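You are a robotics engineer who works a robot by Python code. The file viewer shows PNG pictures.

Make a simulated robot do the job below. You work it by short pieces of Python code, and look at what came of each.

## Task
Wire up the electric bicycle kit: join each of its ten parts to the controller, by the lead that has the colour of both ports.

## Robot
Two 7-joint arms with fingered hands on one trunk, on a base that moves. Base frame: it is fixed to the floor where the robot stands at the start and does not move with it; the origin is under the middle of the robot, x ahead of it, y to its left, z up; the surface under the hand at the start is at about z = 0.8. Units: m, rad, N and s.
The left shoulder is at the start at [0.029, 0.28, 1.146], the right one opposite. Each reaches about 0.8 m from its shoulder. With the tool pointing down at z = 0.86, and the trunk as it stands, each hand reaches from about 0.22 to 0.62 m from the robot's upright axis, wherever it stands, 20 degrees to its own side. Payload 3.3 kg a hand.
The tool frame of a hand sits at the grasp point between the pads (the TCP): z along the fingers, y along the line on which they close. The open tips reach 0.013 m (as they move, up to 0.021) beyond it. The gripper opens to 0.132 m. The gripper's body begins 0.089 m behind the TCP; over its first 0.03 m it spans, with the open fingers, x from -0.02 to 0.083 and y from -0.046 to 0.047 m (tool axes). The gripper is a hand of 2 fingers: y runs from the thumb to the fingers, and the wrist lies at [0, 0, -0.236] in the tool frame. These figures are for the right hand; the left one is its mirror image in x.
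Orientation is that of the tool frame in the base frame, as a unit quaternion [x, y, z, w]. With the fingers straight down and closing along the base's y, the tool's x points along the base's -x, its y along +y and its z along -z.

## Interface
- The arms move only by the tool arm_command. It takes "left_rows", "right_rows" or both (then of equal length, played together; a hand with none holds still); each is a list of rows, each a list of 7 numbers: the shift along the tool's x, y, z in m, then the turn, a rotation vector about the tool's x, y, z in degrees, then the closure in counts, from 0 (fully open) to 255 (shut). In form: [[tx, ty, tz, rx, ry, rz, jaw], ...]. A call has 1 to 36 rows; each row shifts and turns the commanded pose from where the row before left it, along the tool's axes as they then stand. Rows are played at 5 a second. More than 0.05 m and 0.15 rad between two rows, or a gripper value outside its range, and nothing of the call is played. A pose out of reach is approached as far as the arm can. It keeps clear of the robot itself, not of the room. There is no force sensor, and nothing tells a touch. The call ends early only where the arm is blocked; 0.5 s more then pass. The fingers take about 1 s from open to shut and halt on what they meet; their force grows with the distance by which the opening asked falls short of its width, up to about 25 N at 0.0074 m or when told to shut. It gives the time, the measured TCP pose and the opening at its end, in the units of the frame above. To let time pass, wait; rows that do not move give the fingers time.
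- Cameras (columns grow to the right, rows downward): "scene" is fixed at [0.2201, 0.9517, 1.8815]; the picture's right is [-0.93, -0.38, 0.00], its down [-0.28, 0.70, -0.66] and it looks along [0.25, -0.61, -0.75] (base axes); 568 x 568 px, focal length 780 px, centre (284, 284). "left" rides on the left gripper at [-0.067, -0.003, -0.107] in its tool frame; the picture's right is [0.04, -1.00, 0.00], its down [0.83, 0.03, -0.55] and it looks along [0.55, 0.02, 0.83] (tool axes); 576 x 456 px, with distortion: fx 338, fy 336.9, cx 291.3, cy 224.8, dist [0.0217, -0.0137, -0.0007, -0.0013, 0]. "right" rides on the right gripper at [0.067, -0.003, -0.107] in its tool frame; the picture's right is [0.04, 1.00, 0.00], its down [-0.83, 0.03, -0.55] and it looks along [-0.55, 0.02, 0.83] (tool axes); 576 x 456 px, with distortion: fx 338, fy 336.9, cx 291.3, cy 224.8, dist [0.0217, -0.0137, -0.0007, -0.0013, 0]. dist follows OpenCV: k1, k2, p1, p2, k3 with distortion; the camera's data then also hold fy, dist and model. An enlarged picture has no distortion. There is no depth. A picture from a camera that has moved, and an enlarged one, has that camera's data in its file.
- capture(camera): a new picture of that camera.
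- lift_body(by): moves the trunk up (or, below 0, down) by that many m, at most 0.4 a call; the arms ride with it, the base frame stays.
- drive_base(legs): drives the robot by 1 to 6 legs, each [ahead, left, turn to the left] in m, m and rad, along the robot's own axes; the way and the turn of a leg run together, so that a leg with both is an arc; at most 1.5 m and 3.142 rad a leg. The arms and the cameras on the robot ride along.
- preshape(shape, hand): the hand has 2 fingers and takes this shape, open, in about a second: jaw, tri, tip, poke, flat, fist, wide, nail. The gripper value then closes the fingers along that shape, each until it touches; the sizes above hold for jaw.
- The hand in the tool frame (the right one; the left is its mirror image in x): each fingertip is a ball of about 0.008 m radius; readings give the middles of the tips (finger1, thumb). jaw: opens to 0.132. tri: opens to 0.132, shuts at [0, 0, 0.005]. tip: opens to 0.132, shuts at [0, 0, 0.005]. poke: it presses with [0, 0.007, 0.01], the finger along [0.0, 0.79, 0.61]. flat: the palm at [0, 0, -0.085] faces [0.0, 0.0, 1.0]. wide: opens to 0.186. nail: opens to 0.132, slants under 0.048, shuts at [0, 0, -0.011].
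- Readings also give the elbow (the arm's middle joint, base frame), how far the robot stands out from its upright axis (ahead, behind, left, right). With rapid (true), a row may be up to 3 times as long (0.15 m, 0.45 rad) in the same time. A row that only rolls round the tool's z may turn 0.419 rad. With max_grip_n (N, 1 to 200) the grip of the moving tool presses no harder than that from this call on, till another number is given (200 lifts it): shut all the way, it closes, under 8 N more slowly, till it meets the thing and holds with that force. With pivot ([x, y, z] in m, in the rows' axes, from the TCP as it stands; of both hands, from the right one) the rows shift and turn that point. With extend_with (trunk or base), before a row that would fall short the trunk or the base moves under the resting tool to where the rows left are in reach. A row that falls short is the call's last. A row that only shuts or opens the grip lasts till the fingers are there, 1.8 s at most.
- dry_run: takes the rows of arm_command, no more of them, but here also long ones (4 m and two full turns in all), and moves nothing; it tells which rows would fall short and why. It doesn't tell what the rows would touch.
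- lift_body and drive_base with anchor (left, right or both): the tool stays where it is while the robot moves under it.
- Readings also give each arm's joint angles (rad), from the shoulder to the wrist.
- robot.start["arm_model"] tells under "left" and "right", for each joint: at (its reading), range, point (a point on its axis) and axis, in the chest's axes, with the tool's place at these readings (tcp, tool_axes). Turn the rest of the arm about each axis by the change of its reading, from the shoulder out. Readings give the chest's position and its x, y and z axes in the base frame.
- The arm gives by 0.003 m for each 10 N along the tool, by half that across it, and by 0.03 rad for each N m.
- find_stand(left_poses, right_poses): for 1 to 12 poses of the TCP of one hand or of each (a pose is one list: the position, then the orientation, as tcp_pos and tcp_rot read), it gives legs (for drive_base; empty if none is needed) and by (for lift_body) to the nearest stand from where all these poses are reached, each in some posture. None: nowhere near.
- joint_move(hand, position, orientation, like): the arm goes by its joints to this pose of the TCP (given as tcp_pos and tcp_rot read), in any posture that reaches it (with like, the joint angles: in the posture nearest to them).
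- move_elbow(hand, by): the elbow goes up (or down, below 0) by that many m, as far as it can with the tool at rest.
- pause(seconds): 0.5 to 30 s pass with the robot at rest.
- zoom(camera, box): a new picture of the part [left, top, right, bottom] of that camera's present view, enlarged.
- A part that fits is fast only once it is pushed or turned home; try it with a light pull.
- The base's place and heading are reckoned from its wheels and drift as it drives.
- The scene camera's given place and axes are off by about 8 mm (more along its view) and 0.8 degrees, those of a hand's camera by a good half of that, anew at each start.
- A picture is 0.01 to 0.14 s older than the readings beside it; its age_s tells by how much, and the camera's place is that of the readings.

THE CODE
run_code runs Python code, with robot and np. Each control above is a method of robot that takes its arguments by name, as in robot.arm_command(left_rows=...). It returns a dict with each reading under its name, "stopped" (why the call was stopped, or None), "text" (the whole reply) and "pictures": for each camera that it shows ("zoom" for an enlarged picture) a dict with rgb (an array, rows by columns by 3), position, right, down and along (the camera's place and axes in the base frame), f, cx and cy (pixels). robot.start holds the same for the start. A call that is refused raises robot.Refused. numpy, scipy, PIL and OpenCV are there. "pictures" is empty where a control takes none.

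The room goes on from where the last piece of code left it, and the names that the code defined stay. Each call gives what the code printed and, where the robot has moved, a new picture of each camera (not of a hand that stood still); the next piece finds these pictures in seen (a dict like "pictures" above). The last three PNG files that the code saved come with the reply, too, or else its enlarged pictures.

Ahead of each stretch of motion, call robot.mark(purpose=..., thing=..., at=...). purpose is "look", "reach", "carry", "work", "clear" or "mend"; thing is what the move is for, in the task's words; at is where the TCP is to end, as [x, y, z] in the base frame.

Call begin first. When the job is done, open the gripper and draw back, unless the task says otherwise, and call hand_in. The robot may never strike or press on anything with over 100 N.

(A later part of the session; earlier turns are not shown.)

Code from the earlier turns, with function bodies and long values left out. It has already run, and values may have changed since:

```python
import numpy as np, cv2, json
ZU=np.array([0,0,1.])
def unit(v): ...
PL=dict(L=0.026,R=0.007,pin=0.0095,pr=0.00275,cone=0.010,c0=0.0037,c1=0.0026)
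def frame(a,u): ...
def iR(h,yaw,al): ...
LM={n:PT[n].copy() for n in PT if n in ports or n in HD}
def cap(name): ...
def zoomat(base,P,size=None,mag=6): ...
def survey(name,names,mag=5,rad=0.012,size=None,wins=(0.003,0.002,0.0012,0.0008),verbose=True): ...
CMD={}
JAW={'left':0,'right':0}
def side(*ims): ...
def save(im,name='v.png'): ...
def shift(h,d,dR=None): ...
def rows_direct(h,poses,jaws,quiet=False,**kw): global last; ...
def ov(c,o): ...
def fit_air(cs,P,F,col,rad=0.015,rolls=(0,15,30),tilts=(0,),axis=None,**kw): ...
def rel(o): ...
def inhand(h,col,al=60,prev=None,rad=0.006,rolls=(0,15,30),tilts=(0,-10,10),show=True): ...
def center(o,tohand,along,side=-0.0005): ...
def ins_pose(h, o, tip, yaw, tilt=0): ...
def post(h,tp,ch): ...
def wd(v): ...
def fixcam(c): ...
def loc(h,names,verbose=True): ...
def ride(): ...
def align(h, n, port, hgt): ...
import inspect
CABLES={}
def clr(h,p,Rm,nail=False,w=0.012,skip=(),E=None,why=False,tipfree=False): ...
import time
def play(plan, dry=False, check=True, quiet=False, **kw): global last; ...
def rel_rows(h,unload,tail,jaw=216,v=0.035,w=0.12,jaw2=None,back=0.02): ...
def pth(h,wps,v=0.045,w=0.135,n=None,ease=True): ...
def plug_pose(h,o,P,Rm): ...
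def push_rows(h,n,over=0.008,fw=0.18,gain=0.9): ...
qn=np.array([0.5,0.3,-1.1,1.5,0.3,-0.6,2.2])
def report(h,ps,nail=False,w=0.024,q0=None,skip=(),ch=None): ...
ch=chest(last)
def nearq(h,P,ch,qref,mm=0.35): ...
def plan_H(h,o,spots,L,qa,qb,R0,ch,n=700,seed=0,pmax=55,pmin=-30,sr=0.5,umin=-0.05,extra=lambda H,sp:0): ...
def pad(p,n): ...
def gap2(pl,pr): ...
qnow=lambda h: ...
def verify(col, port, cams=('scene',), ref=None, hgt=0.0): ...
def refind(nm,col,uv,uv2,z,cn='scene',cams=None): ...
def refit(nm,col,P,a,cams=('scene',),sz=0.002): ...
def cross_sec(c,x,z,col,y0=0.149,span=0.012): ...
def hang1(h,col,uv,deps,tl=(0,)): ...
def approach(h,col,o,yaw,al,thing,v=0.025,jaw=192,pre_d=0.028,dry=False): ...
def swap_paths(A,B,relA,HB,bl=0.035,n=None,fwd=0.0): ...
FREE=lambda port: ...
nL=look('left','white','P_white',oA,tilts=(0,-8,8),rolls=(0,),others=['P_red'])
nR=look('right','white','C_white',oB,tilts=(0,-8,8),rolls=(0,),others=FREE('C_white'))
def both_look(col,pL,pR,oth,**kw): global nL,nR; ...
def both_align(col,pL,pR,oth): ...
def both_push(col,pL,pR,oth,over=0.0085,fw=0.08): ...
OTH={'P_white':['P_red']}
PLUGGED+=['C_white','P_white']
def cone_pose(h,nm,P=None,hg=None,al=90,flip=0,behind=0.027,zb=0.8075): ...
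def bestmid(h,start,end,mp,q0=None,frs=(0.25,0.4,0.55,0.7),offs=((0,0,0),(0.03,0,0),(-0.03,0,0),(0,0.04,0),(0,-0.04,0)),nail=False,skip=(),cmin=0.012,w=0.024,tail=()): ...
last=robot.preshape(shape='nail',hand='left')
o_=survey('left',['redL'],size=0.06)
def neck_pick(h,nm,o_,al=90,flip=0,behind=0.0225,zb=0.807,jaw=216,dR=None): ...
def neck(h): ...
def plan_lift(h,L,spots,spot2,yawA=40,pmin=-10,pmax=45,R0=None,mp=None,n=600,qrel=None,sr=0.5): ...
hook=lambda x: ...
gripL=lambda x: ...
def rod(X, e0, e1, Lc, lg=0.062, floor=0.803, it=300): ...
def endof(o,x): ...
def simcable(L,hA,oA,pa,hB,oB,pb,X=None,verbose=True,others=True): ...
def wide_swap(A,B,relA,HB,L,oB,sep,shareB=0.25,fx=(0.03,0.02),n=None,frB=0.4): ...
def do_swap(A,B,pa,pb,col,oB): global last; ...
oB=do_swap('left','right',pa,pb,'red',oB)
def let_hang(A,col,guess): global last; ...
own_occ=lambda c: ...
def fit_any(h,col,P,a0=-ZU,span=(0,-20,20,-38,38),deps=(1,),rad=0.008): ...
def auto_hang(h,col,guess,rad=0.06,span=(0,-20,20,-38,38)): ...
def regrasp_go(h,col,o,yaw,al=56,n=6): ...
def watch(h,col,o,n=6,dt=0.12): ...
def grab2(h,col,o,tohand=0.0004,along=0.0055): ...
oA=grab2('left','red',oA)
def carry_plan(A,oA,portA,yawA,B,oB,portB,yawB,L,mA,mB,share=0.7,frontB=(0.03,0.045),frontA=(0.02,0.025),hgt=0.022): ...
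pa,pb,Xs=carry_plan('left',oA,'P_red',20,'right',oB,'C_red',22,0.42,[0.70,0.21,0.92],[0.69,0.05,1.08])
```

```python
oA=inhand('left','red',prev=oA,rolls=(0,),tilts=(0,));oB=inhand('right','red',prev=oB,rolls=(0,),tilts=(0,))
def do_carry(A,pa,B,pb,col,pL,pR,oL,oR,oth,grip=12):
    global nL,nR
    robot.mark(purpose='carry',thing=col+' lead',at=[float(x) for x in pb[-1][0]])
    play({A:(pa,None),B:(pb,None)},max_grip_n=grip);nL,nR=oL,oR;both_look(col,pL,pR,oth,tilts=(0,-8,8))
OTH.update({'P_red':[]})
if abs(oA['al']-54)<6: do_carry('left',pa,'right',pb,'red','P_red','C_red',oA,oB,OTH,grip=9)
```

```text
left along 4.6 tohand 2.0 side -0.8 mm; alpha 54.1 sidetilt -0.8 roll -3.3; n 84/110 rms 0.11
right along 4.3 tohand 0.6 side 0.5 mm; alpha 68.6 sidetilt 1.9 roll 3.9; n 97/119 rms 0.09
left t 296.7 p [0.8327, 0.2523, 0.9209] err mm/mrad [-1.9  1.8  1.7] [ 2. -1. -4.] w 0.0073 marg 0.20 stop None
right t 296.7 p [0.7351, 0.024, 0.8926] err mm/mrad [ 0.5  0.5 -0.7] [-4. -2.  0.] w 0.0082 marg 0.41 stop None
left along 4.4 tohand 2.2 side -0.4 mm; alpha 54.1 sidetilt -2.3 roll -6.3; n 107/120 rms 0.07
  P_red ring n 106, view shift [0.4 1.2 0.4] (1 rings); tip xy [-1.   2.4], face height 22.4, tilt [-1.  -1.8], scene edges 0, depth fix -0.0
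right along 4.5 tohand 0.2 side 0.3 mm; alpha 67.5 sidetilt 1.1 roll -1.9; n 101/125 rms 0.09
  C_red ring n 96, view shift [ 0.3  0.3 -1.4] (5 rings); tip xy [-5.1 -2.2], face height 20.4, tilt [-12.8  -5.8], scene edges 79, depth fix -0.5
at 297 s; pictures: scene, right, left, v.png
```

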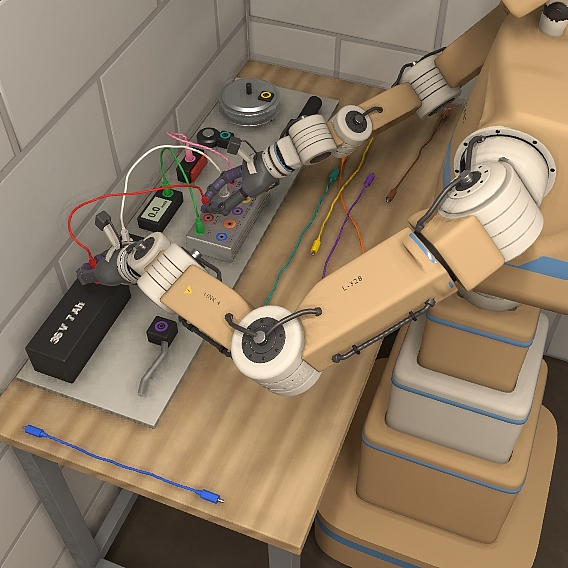

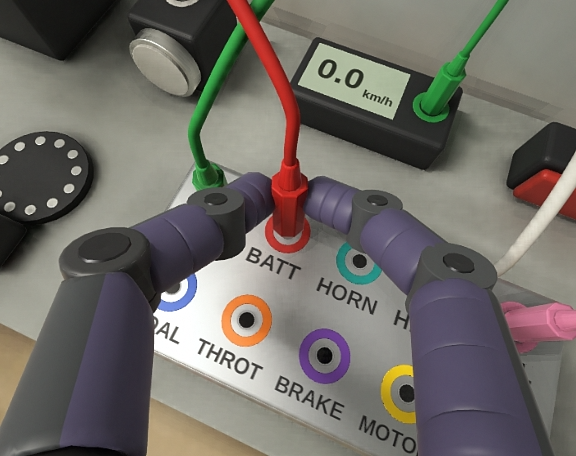

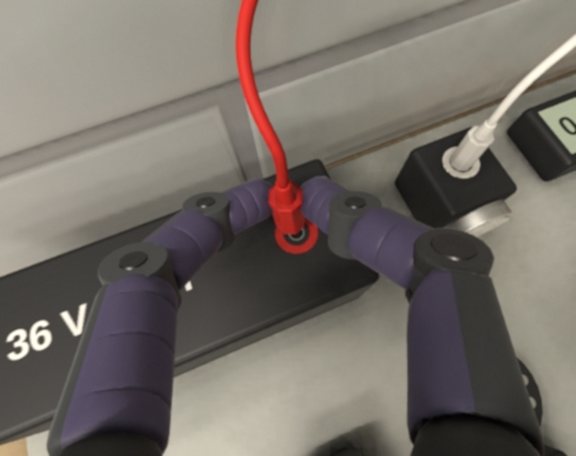

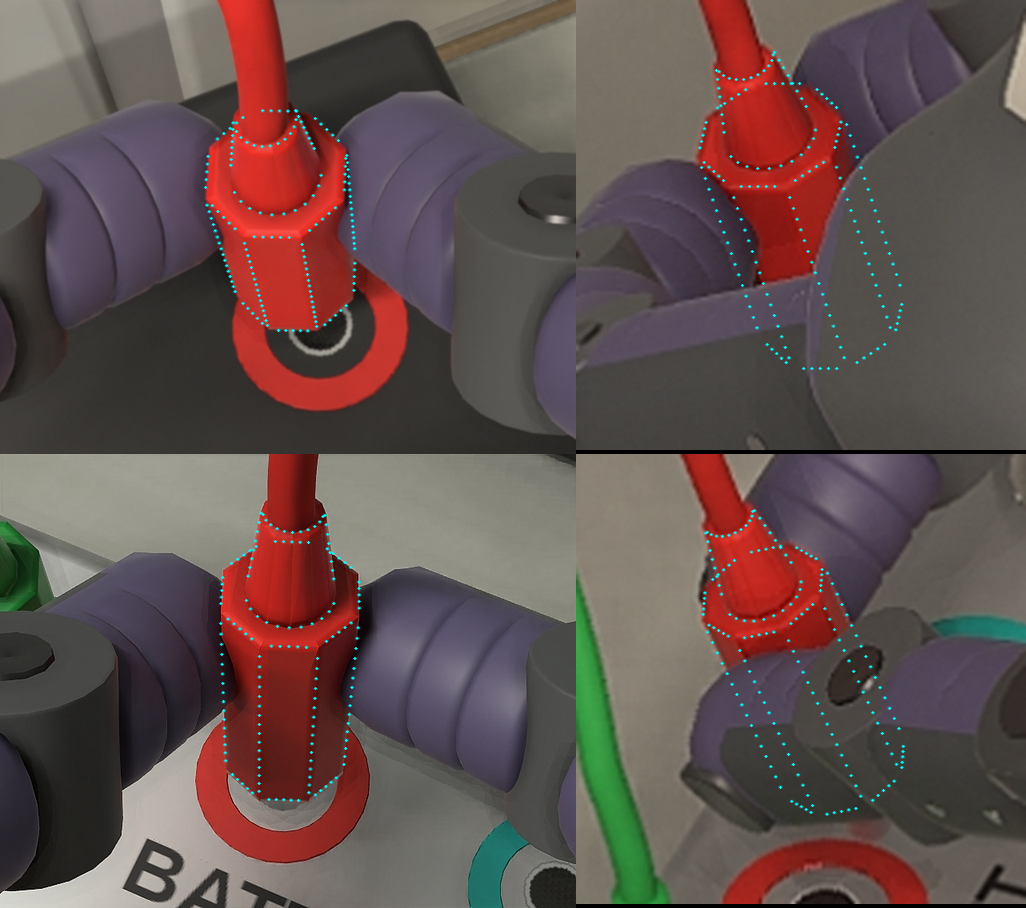

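```python
def both_align(col,pL,pR,oth,hg=0.012):
    robot.mark(purpose='work',thing=col+' lead',at=[float(x) for x in CMD['right'][0]-[0,0,0.022]])
    aL,aR=align('left',nL,pL,hg),align('right',nR,pR,hg);n_=max(2,len(pth('left',[aL],w=0.12,ease=False)),len(pth('right',[aR],w=0.12,ease=False)))
    for h,a,p_ in(('left',aL,pL),('right',aR,pR)): print(h,'room when home',clr(h,a[0]-[0,0,hg],a[1],why=True,skip=(col,)))
    play({'left':(pth('left',[aL],n=n_,ease=False),None),'right':(pth('right',[aR],n=n_,ease=False),None)},check=True);both_look(col,pL,pR,oth)
both_align('red','P_red','C_red',OTH)
```

```text
left room when home (7.3, 'bat')
right room when home (6.9, 'C_green')
left t 297.8 p [0.836, 0.2486, 0.9105] err mm/mrad [0.8 1.4 1.7] [-1. -0.  3.] w 0.0073 marg 0.28 stop None
right t 297.8 p [0.7336, 0.0231, 0.8825] err mm/mrad [-0.2  0.1 -2. ] [-1. -3.  4.] w 0.0081 marg 0.46 stop None
left along 4.5 tohand 2.2 side -0.5 mm; alpha 54.1 sidetilt -2.3 roll -6.4; n 102/124 rms 0.08
  P_red ring n 107, view shift [1.3 0.8 0.6] (1 rings); tip xy [1.2 0.1], face height 11.5, tilt [-0.1 -0.2], scene edges 31, depth fix 0.2
right along 4.4 tohand 0.2 side 0.2 mm; alpha 67.7 sidetilt 0.9 roll -0.1; n 97/125 rms 0.10
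  C_red ring n 74, view shift [-0.1 -0.5 -2.6] (4 rings); tip xy [0.4 0.5], face height 11.5, tilt [-0.3  0.1], scene edges 82, depth fix -0.3
at 298 s; pictures: scene, right, left, v.png
```

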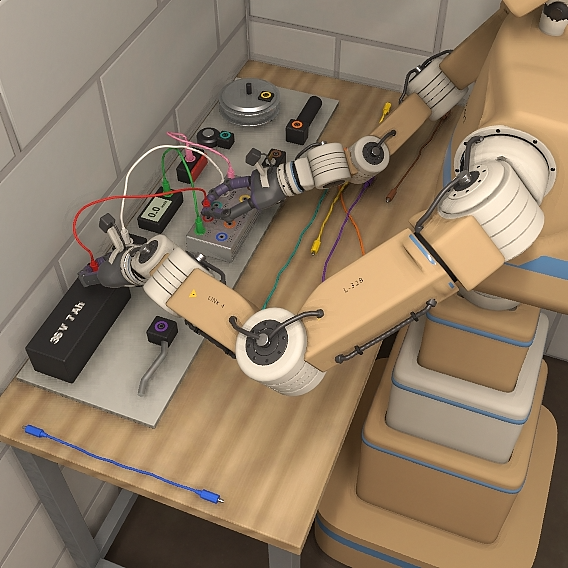

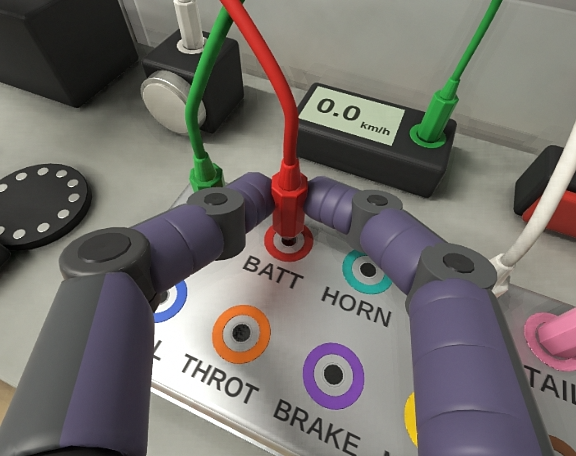

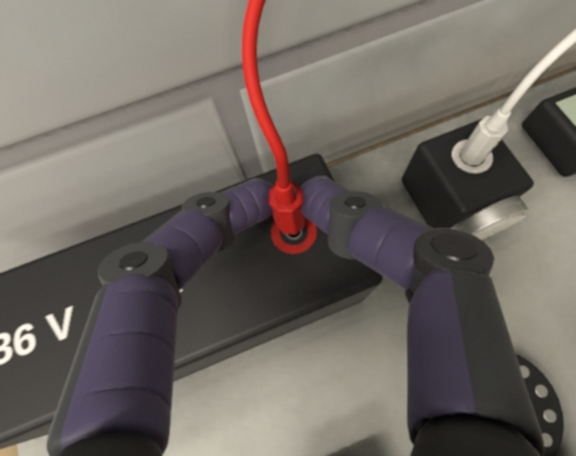

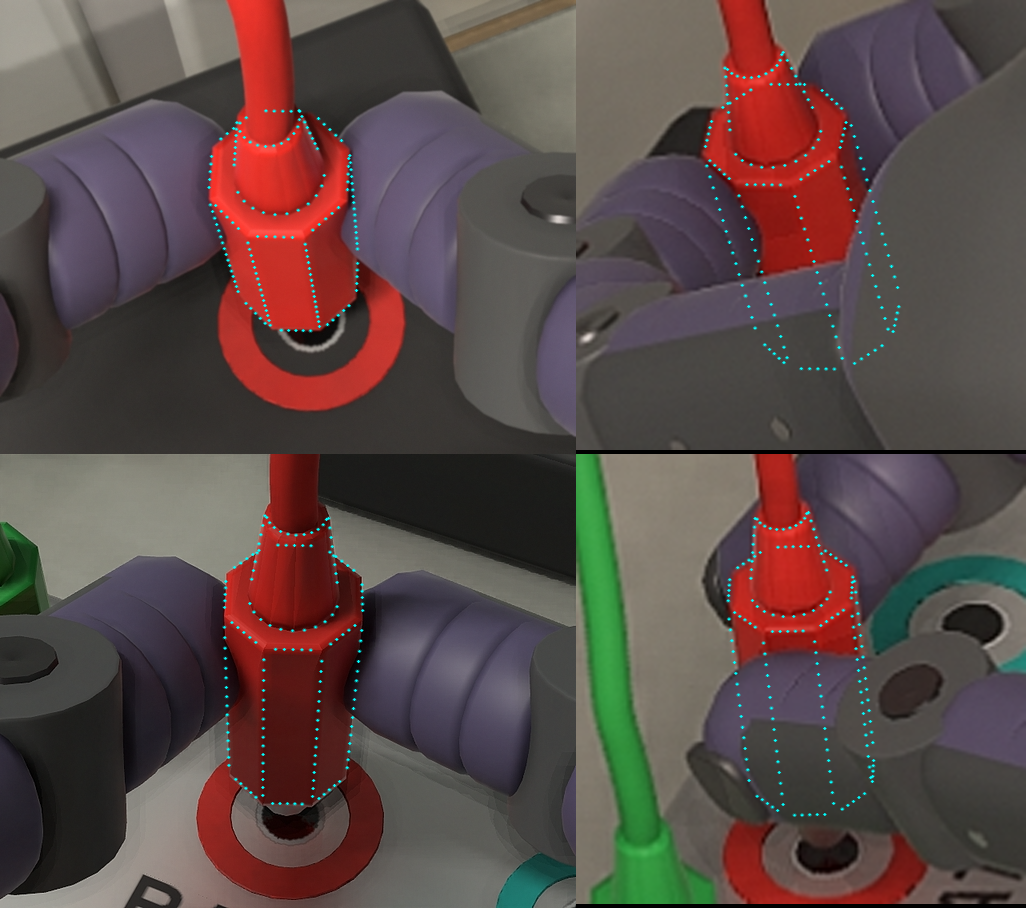

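```python
def both_push(col,pL,pR,oth,over=0.0085,fL=0.03,fR=0.08):
    play({'left':(push_rows('left',nL,over,fL),None),'right':(push_rows('right',nR,over,fR),None)},check=False,max_grip_n=25);both_look(col,pL,pR,oth)
both_push('red','P_red','C_red',OTH,fL=-0.03)
```

```text
left t 299.7 p [0.835, 0.247, 0.897] err mm/mrad [ 1.2 -0.2  8.3] [ -8. -15.   2.] w 0.0073 marg 0.32 stop None
right t 299.7 p [0.7343, 0.0234, 0.8689] err mm/mrad [0.1 0.5 4.4] [  5. -12.   2.] w 0.008 marg 0.43 stop None
left along 3.4 tohand 2.6 side -0.3 mm; alpha 55.6 sidetilt -2.1 roll -6.4; n 104/124 rms 0.09
  P_red ring n 42, view shift [0. 0. 0.] (0 rings); tip xy [-2.  -0.6], face height 0.0, tilt [-0.8  0.1], scene edges 26, depth fix 0.3
right along 3.0 tohand 1.1 side 0.7 mm; alpha 69.5 sidetilt 1.7 roll 1.1; n 89/123 rms 0.10
  C_red ring n 63, view shift [ 0.7  1.3 -1.3] (3 rings); tip xy [ 0.2 -0. ], face height -0.2, tilt [-1.1 -1.2], scene edges 85, depth fix -0.1
at 300 s; pictures: scene, right, left, v.png
```

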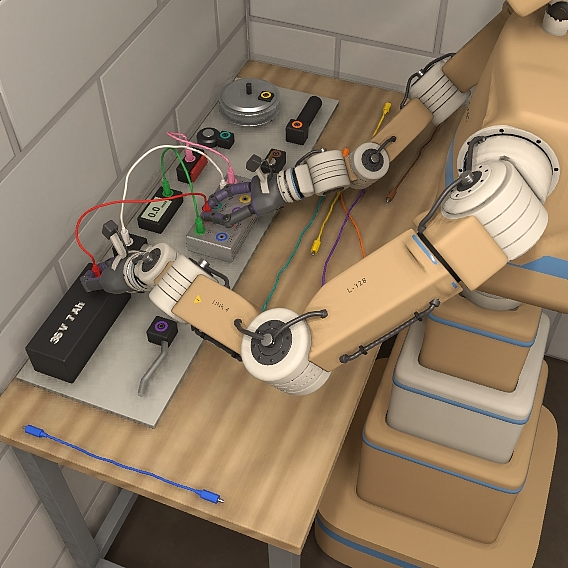

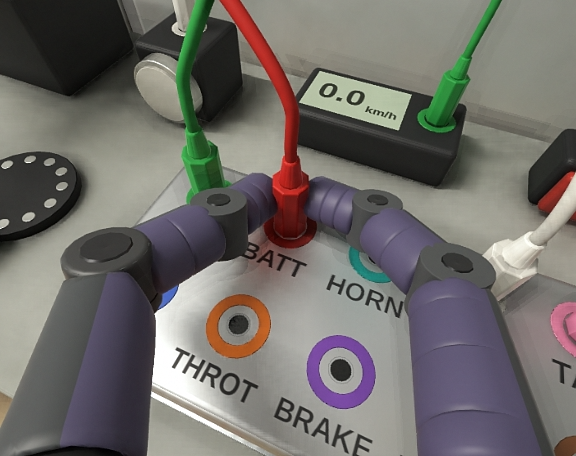

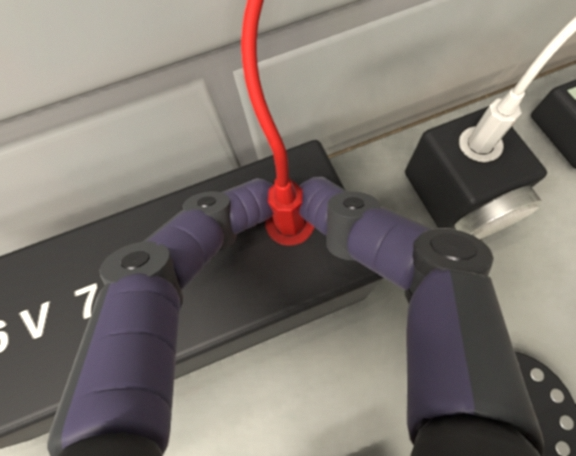

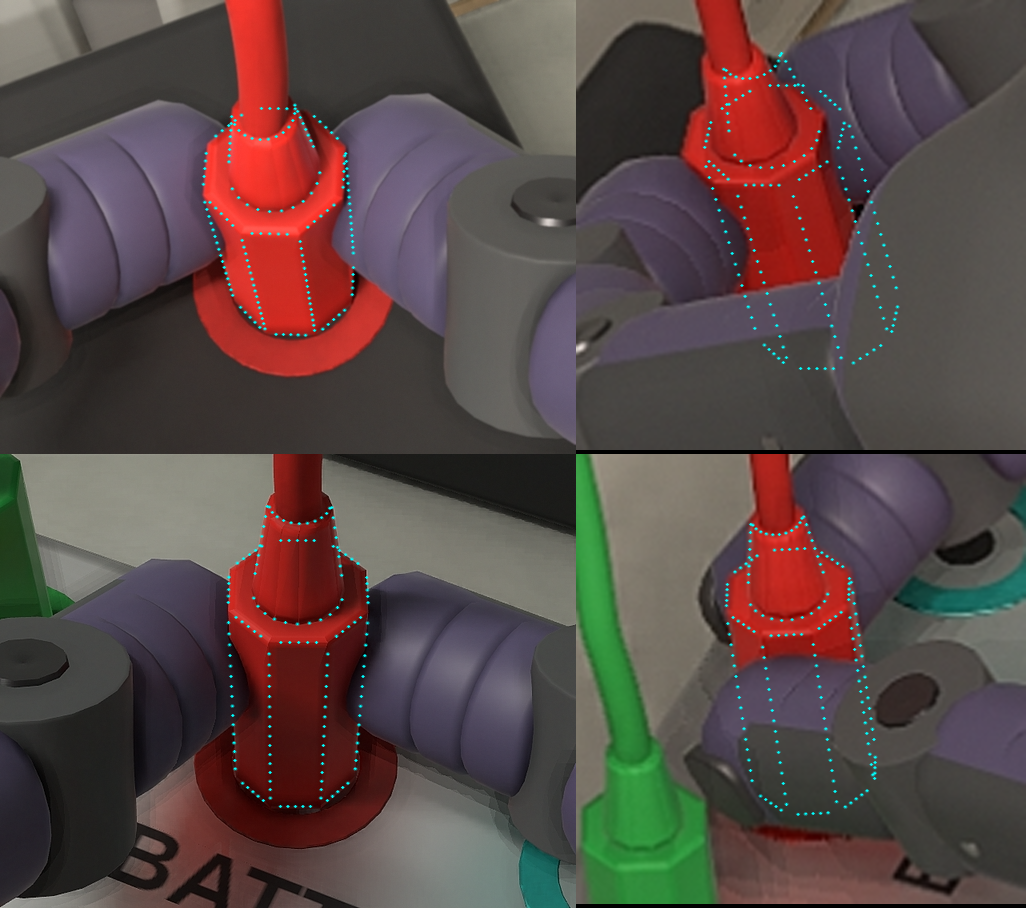

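```python
PLUGGED+=['C_red','P_red'];CABLES['red']=Xs[-1]-[0,0,0.022]
def plan_leave(A,portA,B,portB,col,hov,mpA,waitB,mpB,jawA=216,jawB=216,unA=0.007,unB=0.006,backA=0.02,backB=0.02):
    out={}
    for h,port,end,mp,jaw,un,bk in((A,portA,hov,mpA,jawA,unA,backA),(B,portB,waitB,mpB,jawB,unB,backB)):
        st0=(CMD[h][0]-CMD[h][1][:,2]*bk+[0,0,un],CMD[h][1]);m_=[] if mp is None else [bestmid(h,st0,end,mp,skip=(port,col))]
        out[h]=rel_rows(h,un,m_+[end],v=0.04 if h==A else 0.03,w=0.125,jaw=jaw,jaw2=None if h==A else 192,back=bk);report(h,out[h][0],skip=(port,col),w=0.019)
    print('gap',gap2(out['left'][0],out['right'][0]));play(out,dry=True);return out
col='teal';L=0.40
for al in(90,100,105): print(al,nearq('left',cone_pose('left','tealL',al=al,behind=0.0225),ch,qn,0.5))
alp=102;pk=cone_pose('left','tealL',al=alp,behind=0.0225);hov=(pk[0]+[0,0,0.04],pk[1])
waitR=(np.array([0.62,-0.085,0.945]),iR('right',42,56))
pl=plan_leave('left','P_red','right','C_red','red',hov,[0.70,0.22,0.91],waitR,[0.67,-0.02,0.925],jawB=218,unA=0.008,unB=0.005)
```

```text
90 (array([ 1.32051937,  0.32317298, -1.83160982,  1.48441098, -1.20506667,
       -0.21915528,  2.72143755]), 0.2610133333333333)
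100 (array([ 1.25490604,  0.48709273, -1.74037324,  1.55329326, -1.08456   ,
       -0.19246849,  2.57483427]), 0.3815200000000001)
105 (array([ 1.1938821 ,  0.5596729 , -1.66223249,  1.56337475, -1.04439111,
       -0.17015738,  2.48198336]), 0.421688888888889)
left mid [0.73 0.22 0.91] margin 0.33 clear 21
left 17 rows, margin 0.22 at 12 clear (7.1, 'bat') at 0 end [ 1.24  0.55 -1.55  1.65 -1.25 -0.2   2.6 ]
right mid [0.67  0.02  0.925] margin 0.38 clear 59
right 12 rows, margin 0.38 at 11 clear (4.2, 'C_green') at 0 end [ 0.34  0.51 -0.66  2.14 -0.68 -0.86  2.57]
gap 152
17 rows; ok
at 300 s; pictures: scene
```

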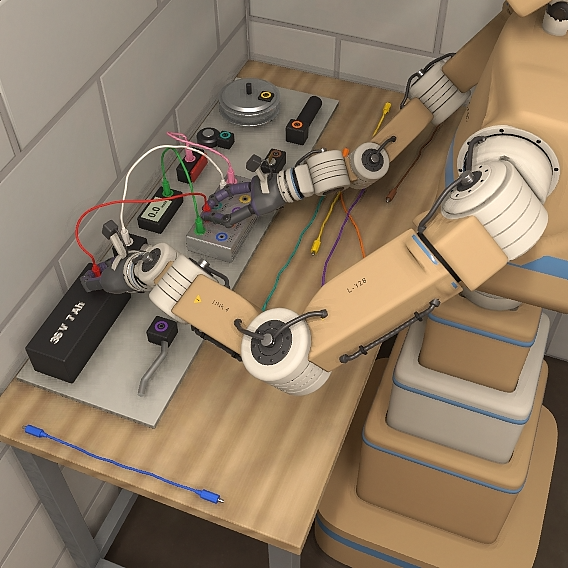

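```python
hov=(pk[0]+[0,0,0.048],pk[1]);pl=plan_leave('left','P_red','right','C_red','red',hov,[0.70,0.22,0.91],waitR,None,jawB=218,unA=0.008,unB=0.005,backB=0.06)
def do_leave(pl,A,nm,col2,col,pA,pB,camsB=('scene',)):
    global last,o_
    robot.mark(purpose='reach',thing=col2+' lead',at=[float(x) for x in pl[A][0][-1][0]])
    play(pl);last=robot.preshape(shape='nail',hand=A);JAW[A]=0
    o_=survey(A,[nm],size=0.06);save(side(*(verify(col,pA)+verify(col,pB,camsB))))
do_leave(pl,'left','tealL','teal','red','P_red','C_red',('scene','right'))
```

```text
left mid [0.73 0.22 0.91] margin 0.33 clear 21
left 17 rows, margin 0.22 at 12 clear (7.1, 'bat') at 0 end [ 1.27  0.55 -1.57  1.67 -1.25 -0.18  2.62]
right 11 rows, margin 0.28 at 10 clear (4.2, 'C_green') at 0 end [ 0.6   0.68 -1.05  2.15 -0.44 -0.82  2.72]
gap 152
17 rows; ok
left t 304.8 p [0.574, 0.1544, 0.8456] err mm/mrad [1.1 1.5 0.9] [-2. -5. -2.] w 0.0201 marg 0.20 stop None
right t 304.8 p [0.6194, -0.0852, 0.9439] err mm/mrad [-0.6 -0.2 -1.1] [-1. -2. -2.] w 0.0337 marg 0.23 stop None
left tealL [-1.2 -0.7  0. ] 107 0.05 93.3
P_red scene face [-0.4  0.4  0.1] tilt [-0.7  0.7] 137 156
Traceback (most recent call last):
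  File "code190", line 8, in <module>
    do_leave(pl,'left','tealL','teal','red','P_red','C_red',('scene','right'))
    ~~~~~~~~^^^^^^^^^^^^^^^^^^^^^^^^^^^^^^^^^^^^^^^^^^^^^^^^^^^^^^^^^^^^^^^^^^
  File "code190", line 7, in do_leave
    o_=survey(A,[nm],size=0.06);save(side(*(verify(col,pA)+verify(col,pB,camsB))))
                                                           ~~~~~~^^^^^^^^^^^^^^
  File "code135", line 13, in verify
    F=frame(-ZU,c['p']-P);o=fit_air([c],P,F,col,rad=0,rolls=(0,15,30),sp=(.001,.001,.003));face=o['P']+o['F'][:,0]*PL['L']/2-LM[port]
                            ~~~~~~~^^^^^^^^^^^^^^^^^^^^^^^^^^^^^^^^^^^^^^^^^^^^^^^^^^^^^^^
  File "code45", line 30, in fit_air
    return max([o for o in rs_ if o],key=lambda o:o['score'])
ValueError: max() iterable argument is empty
at 306 s; pictures: scene, right, left, 1368_zoom.png, 1370_zoom.png, 1372_zoom.png
```

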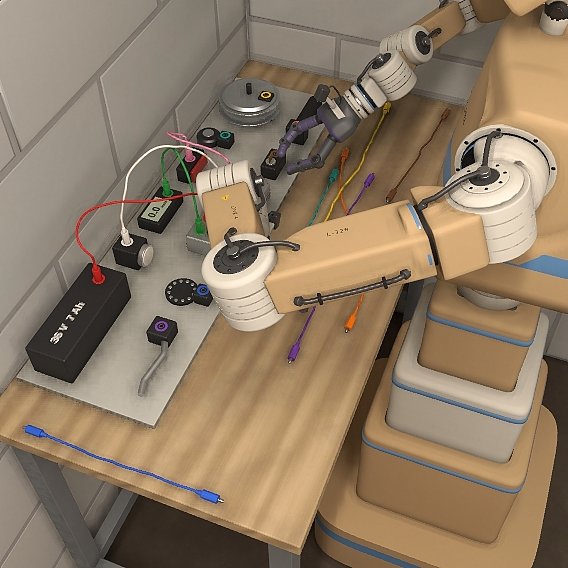

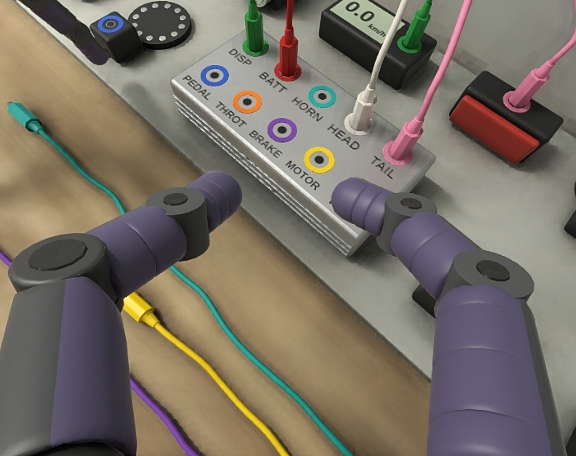

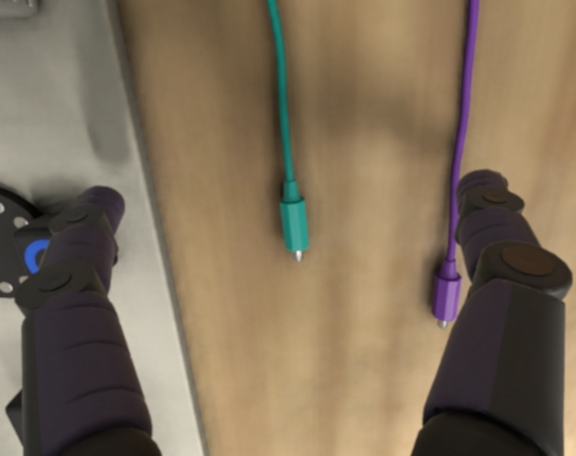

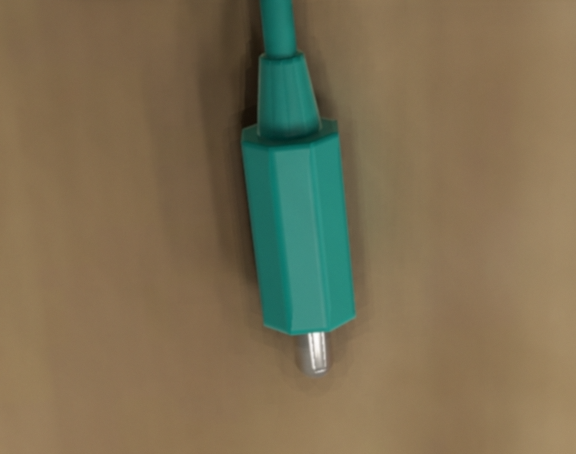

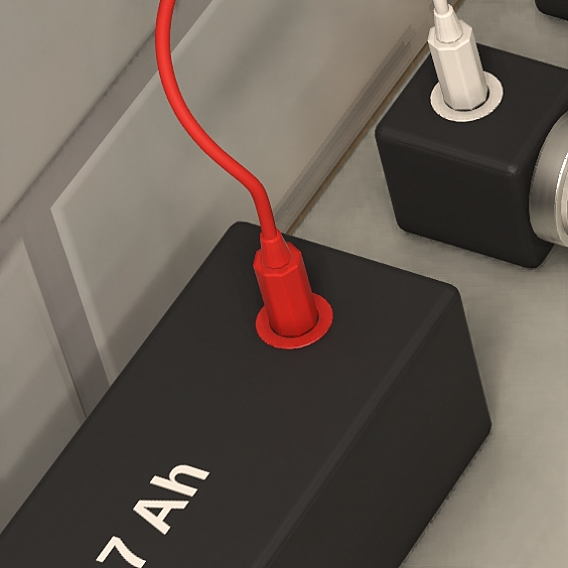

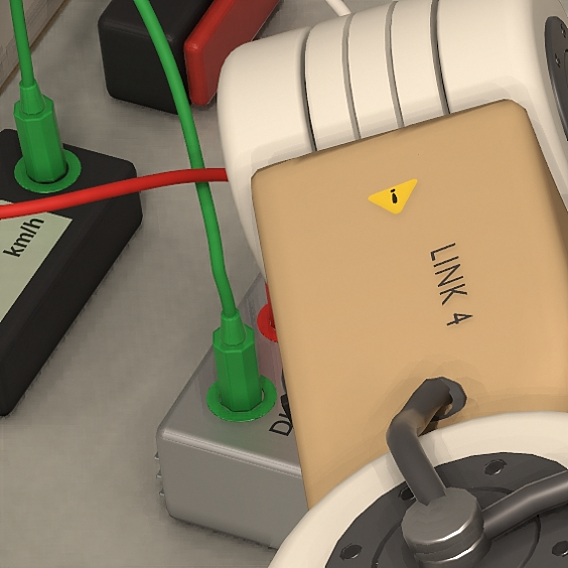

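```python
_verify=verify
def verify(col,port,cams=('scene',),**k):
    out=[]
    for cn in cams:
        try:
            if cn!='scene':
                d=loc(cn,[x for x in FREE(port)][:4],verbose=False) if port[0]=='C' and FREE(port) else None
                b=cap(cn);P=LM[port]+[0,0,PL['L']/2];c=zoomat(b,P,size=0.06)
                if c is None: continue
                c=fixcam(c);o=fit_air([c],P,frame(-ZU,c['p']-P),col,rad=0,rolls=(0,15,30),sp=(.001,.001,.003));face=o['P']+o['F'][:,0]*PL['L']/2-LM[port];v=unit(P-c['p']);e=np.cross(v,np.cross(ZU,v));print(port,cn,'face',(face*1e3).round(1),'as height %.1f'%(face@e/e[2]*1e3),o['n'],o['N']);out.append(ov(c,o))
            else: out+=_verify(col,port,(cn,))
        except ValueError: print(port,cn,'hidden')
    return out
verify('red','C_red',('right',));verify('green','C_green',('right',));verify('white','C_white',('right',));verify('pink','C_pink',('right',))
neck_pick('left','tealL',o_,al=alp)
```

```text
C_red right face [ 0.5  0.4 -0.7] as height -0.2 98 146
C_green right face [ 0.5  0.4 -0.9] as height -0.4 113 163
C_white right face [-0.3 -0.1 -0.2] as height -0.6 121 159
C_pink right face [ 0.9  0.1 -0.6] as height 0.5 114 147
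left t 308.5 p [0.5735, 0.1517, 0.7984] err mm/mrad [-0.3 -1.   2.2] [2. 1. 0.] w 0.0156 marg 0.31 stop None
at 309 s; pictures: scene, left, v.png
```

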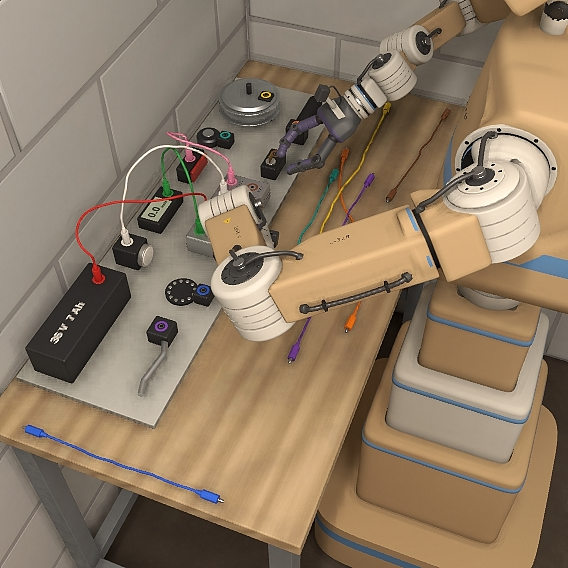

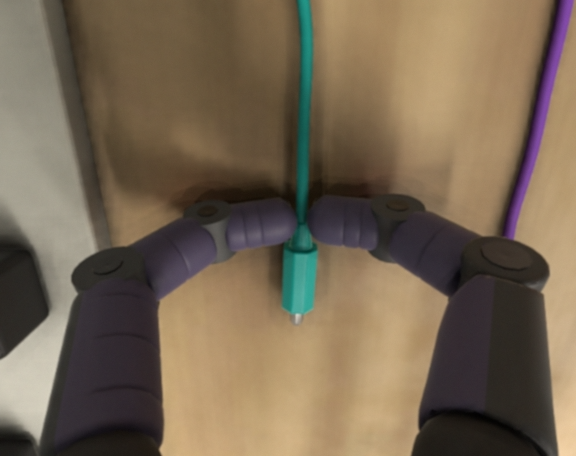

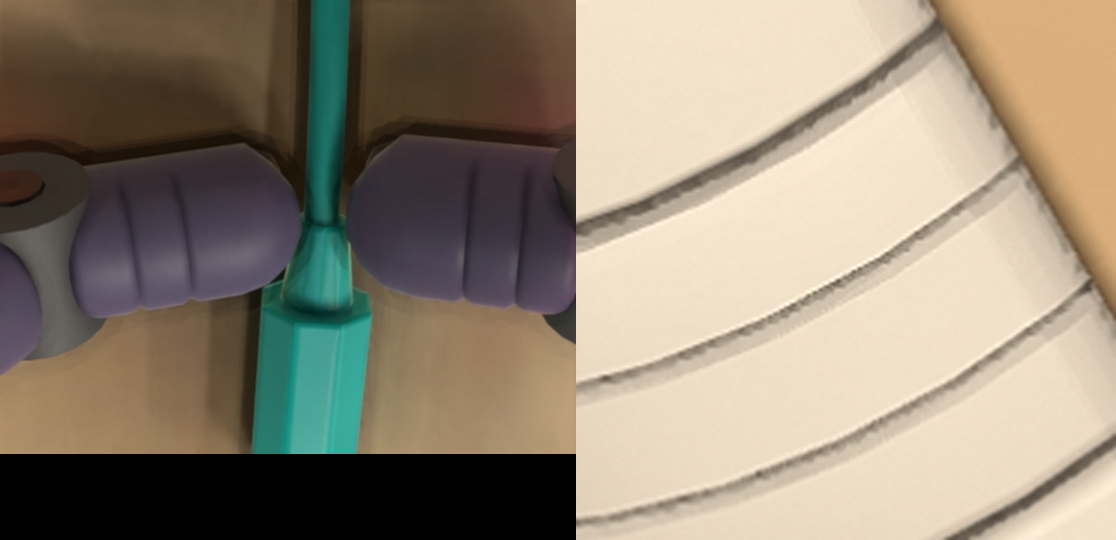

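```python
psA,spot1=plan_lift('left',0.40,([0.61,0.0,0.868],[0.63,0.04,0.869]),[0.62,0.05,0.87],mp=[0.62,0.11,1.03])
pk=CMD['left'];psA=[(pk[0]+[0,0,d_],pk[1]) for d_ in(0.0012,0.0018,0.0022)]+psA
```

```text
H [0.668 0.019 1.212] z [ 0.42 -0.91 -0.04] a [ 0.64  0.32 -0.7 ] spot [0.62  0.    0.869] [ 1.09  0.81 -1.    2.03 -0.36 -0.02  2.13] m 0.49
left mid [0.66 0.11 1.03] margin 0.34 clear 43
left 16 rows, margin 0.26 at 0 clear (27.2, 'table') at 0 end [ 1.29  0.88 -1.3   2.04 -0.16 -0.01  2.2 ]
gap 151
18 rows; ok
at 309 s; pictures: scene
```

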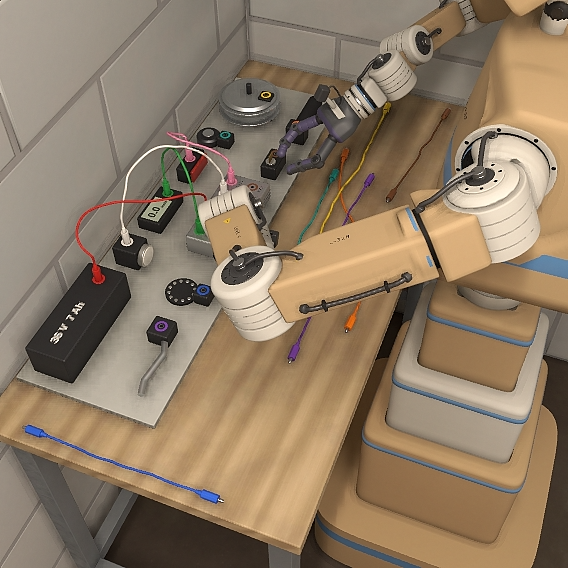

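```python
n_=len(psA);psA=[(p+np.array([0,0.03,0])*np.clip((i-6)/(n_-7),0,1),Rm) for i,(p,Rm) in enumerate(psA)]
def do_lift(A,B,psA,col,guess):
    robot.mark(purpose='carry',thing=col+' lead',at=[float(x) for x in psA[-1][0]])
    play({A:(psA,None)});time.sleep(2.9);im=robot.capture(camera=B)['pictures'][B]['rgb']
    try: o=auto_hang(B,col,np.array(guess),span=(0,-18,18));save(side(im,o['im']));return o
    except Exception as e: print('not found',e);save(side(im))
oB=do_lift('left','right',psA,'teal',spot1+[0.005,0.01,0])
```

```text
left t 313.9 p [0.6649, 0.0491, 1.2129] err mm/mrad [-2.8 -0.4  0.5] [ 1. -5. -4.] w 0.0 marg 0.44 stop None
   [0.6332 0.0268 0.8585] [ 1.7 -0.3] 102 153
   [0.6331 0.0266 0.859 ] [ 1.8 -0.1] 101 154
   [0.6335 0.0279 0.8576] [ 0.8 -3.4] 97 148
along 83.7 tohand -80.7 side -76.2 mm; alpha 54.9 sidetilt 1.2 roll -20.2; n 118/153 rms 0.09
at 318 s; pictures: scene, left, v.png
```

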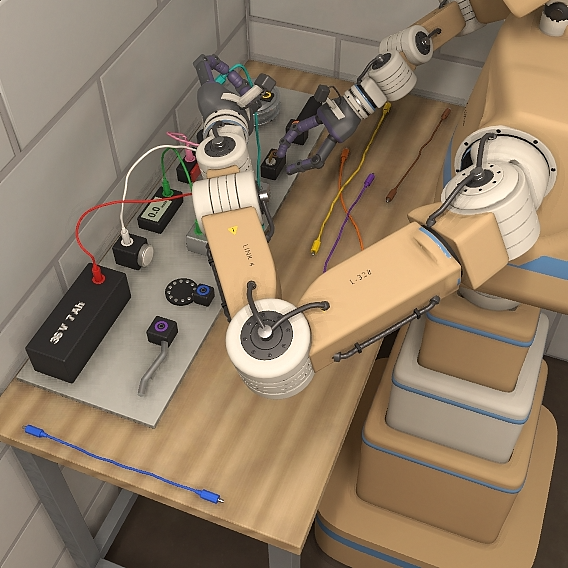

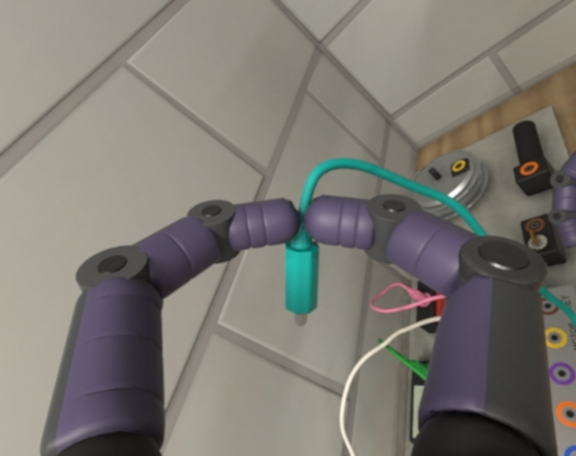

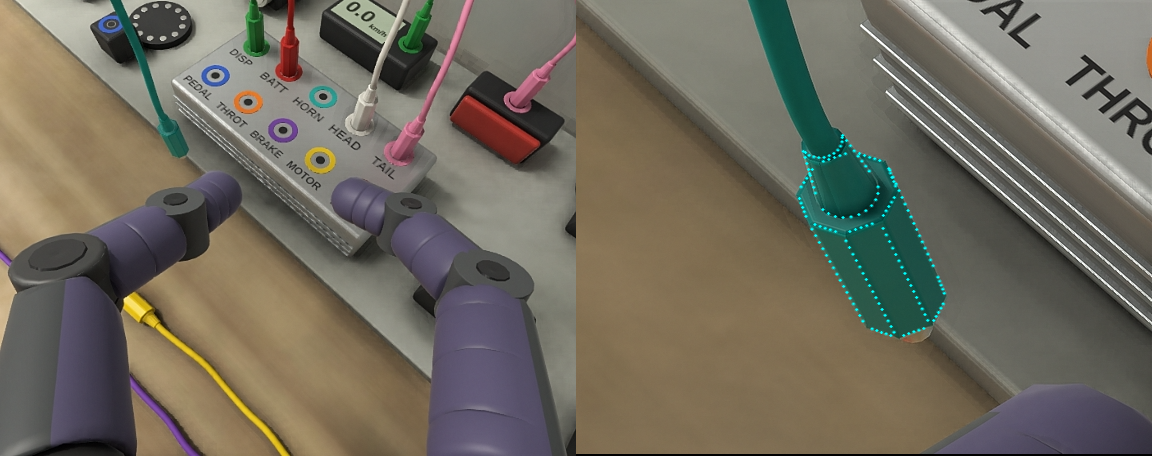

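```python
oB=approach('right','teal',oB,28,56,'teal lead',v=0.025)
```

```text
right 8 rows, margin 0.29 at 0 clear (21.1, 'ctl') at 7 end [ 0.42  0.05 -1.43  1.6   0.84 -0.93  1.84]
right t 319.5 p [0.6265, 0.0276, 0.8647] err mm/mrad [-1.1  0.9 -2. ] [-0. -2. -4.] w 0.0338 marg 0.46 stop None
[0.6321 0.0185 0.8631] tilt [ 2.7 -0. ] along 0.6 tohand 3.6 side 7.3 mm; alpha 55.2 sidetilt 0.1 roll 3.8; n 109/148 rms 0.10 [148]
[0.6322 0.0186 0.8629] tilt [ 2.6 -0. ] along 0.7 tohand 3.5 side 7.4 mm; alpha 55.2 sidetilt 0.0 roll 3.8; n 104/149 rms 0.11 [149]
at 320 s; pictures: scene, right, v.png
```

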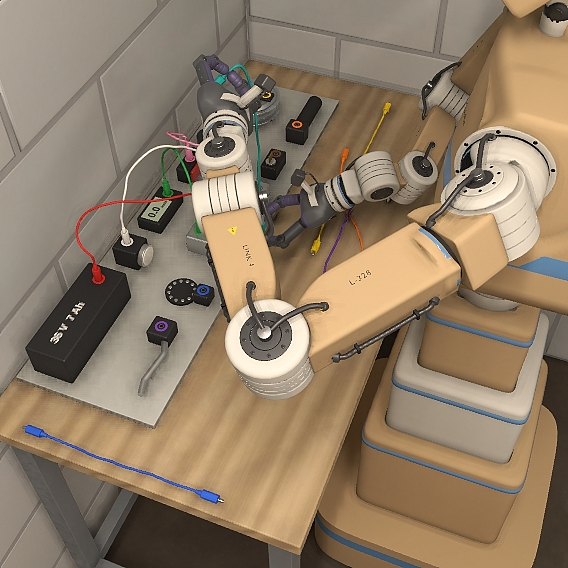

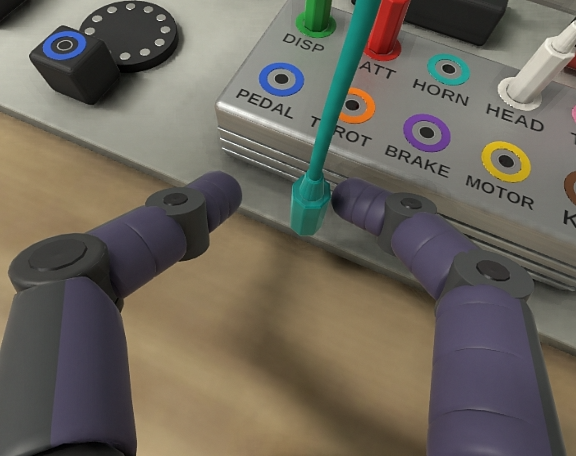

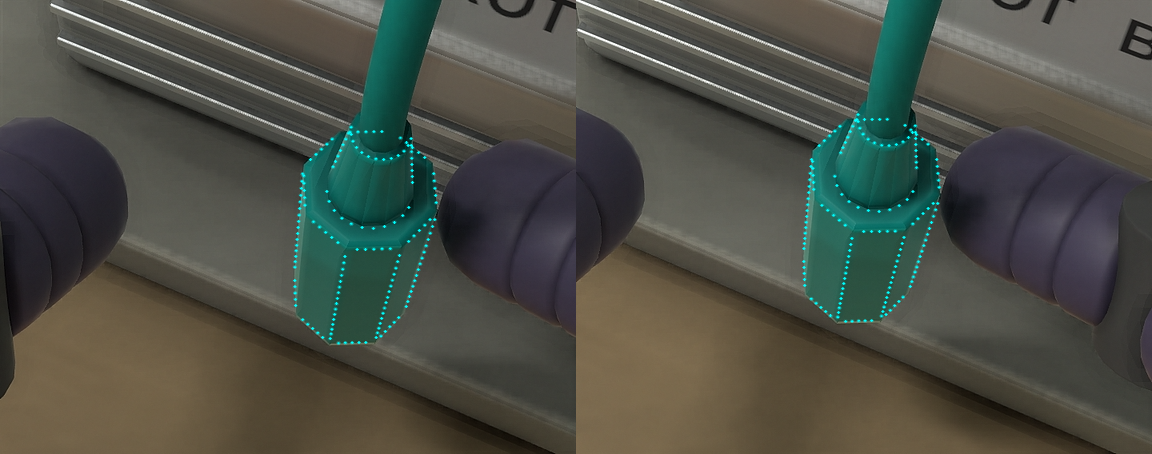

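```python
oB=grab2('right','teal',oB,tohand=0.0002);save(side(ov(oB['c'],oB)))
hvR=ins_pose('right',oB,LM['P_teal']+[0,0,0.022],20);qhv=nearq('right',hvR,ch,qnow('right'))[0]
HB,spot2,qB=plan_H('right',oB,([0.60,0.03,0.868],[0.63,0.10,0.869]),0.40,qnow('right'),qhv,iR('right',55,70),ch,pmax=62,pmin=35,n=900,sr=0.35,umin=0.1)
relA=plug_pose('left',neck('left'),spot2+[0,0,0.015],iR('left',40,72));print(relA[0],post('left',relA,ch))
pa,pb,Xs=wide_swap('left','right',relA,HB,0.40,oB,0.265)
```

```text
sway 0.1 mm; along 5.9 tohand 0.7 side -2.1 mm; alpha 54.9 sidetilt -0.8 roll 3.8; n 65/85 rms 0.08
right t 322.4 p [0.6261, 0.0201, 0.87] err mm/mrad [-0.4  0.9 -1.5] [ 2. -2. -3.] w 0.0096 marg 0.49 stop None
right along 5.3 tohand 0.1 side -1.0 mm; alpha 55.2 sidetilt 0.9 roll 0.1; n 69/92 rms 0.10
H [0.68  0.058 1.207] z [ 0.44  0.79 -0.42] a [ 0.8  -0.04 -0.6 ] spot [0.62  0.064 0.868] [ 1.57  0.34 -1.2   1.76 -0.84 -0.28  2.3 ] m 0.62
[0.62822172 0.05740929 0.90239016] 0.60 [ 0.39  0.7  -1.27  1.92  0.32 -0.36  2.21] elbow [0.33 0.43 1.04]
left 16 rows, margin 0.48 at 0 clear (54.7, 'ctl') at 15 end [ 0.44  0.71 -1.34  1.93  0.36 -0.38  2.22]
right 16 rows, margin 0.42 at 6 clear (29.3, 'ctl') at 0 end [ 1.49  0.31 -1.04  1.76 -0.96 -0.33  2.25]
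gap 176 dist [0.33, 0.28, 0.25, 0.26, 0.25, 0.24, 0.26, 0.3]
16 rows; ok
  cable: {'right cam': (25, 1), 'slack': (-8, 0)}
at 322 s; pictures: scene, right, v.png
```

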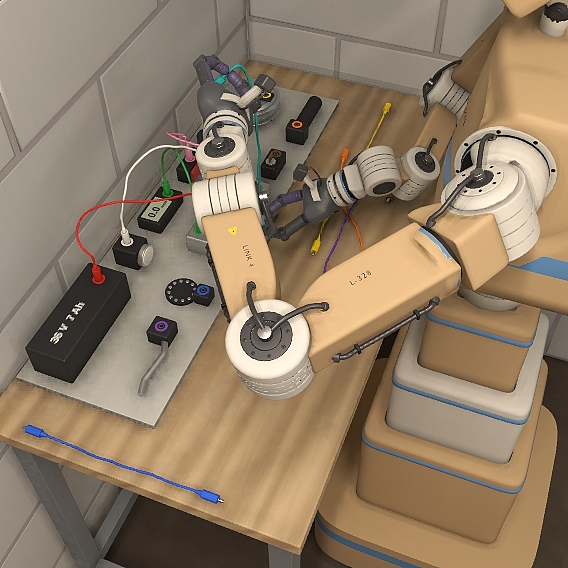

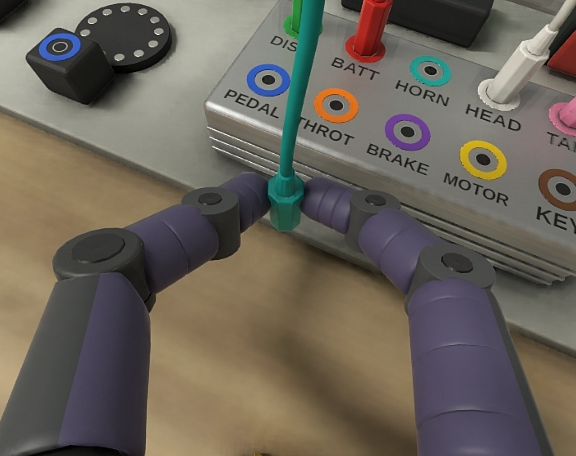

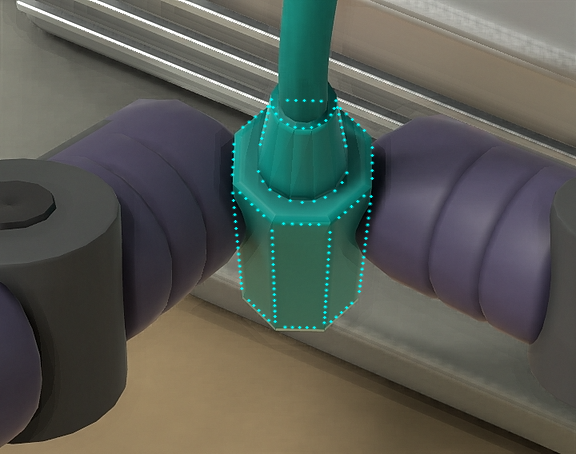

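```python
exec(inspect.getsource(do_swap).replace('max_grip_n=12','max_grip_n=15'))
oB=do_swap('left','right',pa,pb,'teal',oB)
```

```text
left t 326.2 p [0.6284, 0.057, 0.9042] err mm/mrad [ 0.2 -0.4  1.8] [-4. -5.  1.] w 0.0 marg 0.56 stop None
right t 326.2 p [0.6795, 0.0587, 1.2065] err mm/mrad [-0.8  0.5 -0.8] [-2. -1. -3.] w 0.0088 marg 0.36 stop None
right along 5.3 tohand 0.2 side -0.5 mm; alpha 56.1 sidetilt 0.1 roll 2.1; n 92/121 rms 0.10
at 326 s; pictures: scene, right, left, v.png
```

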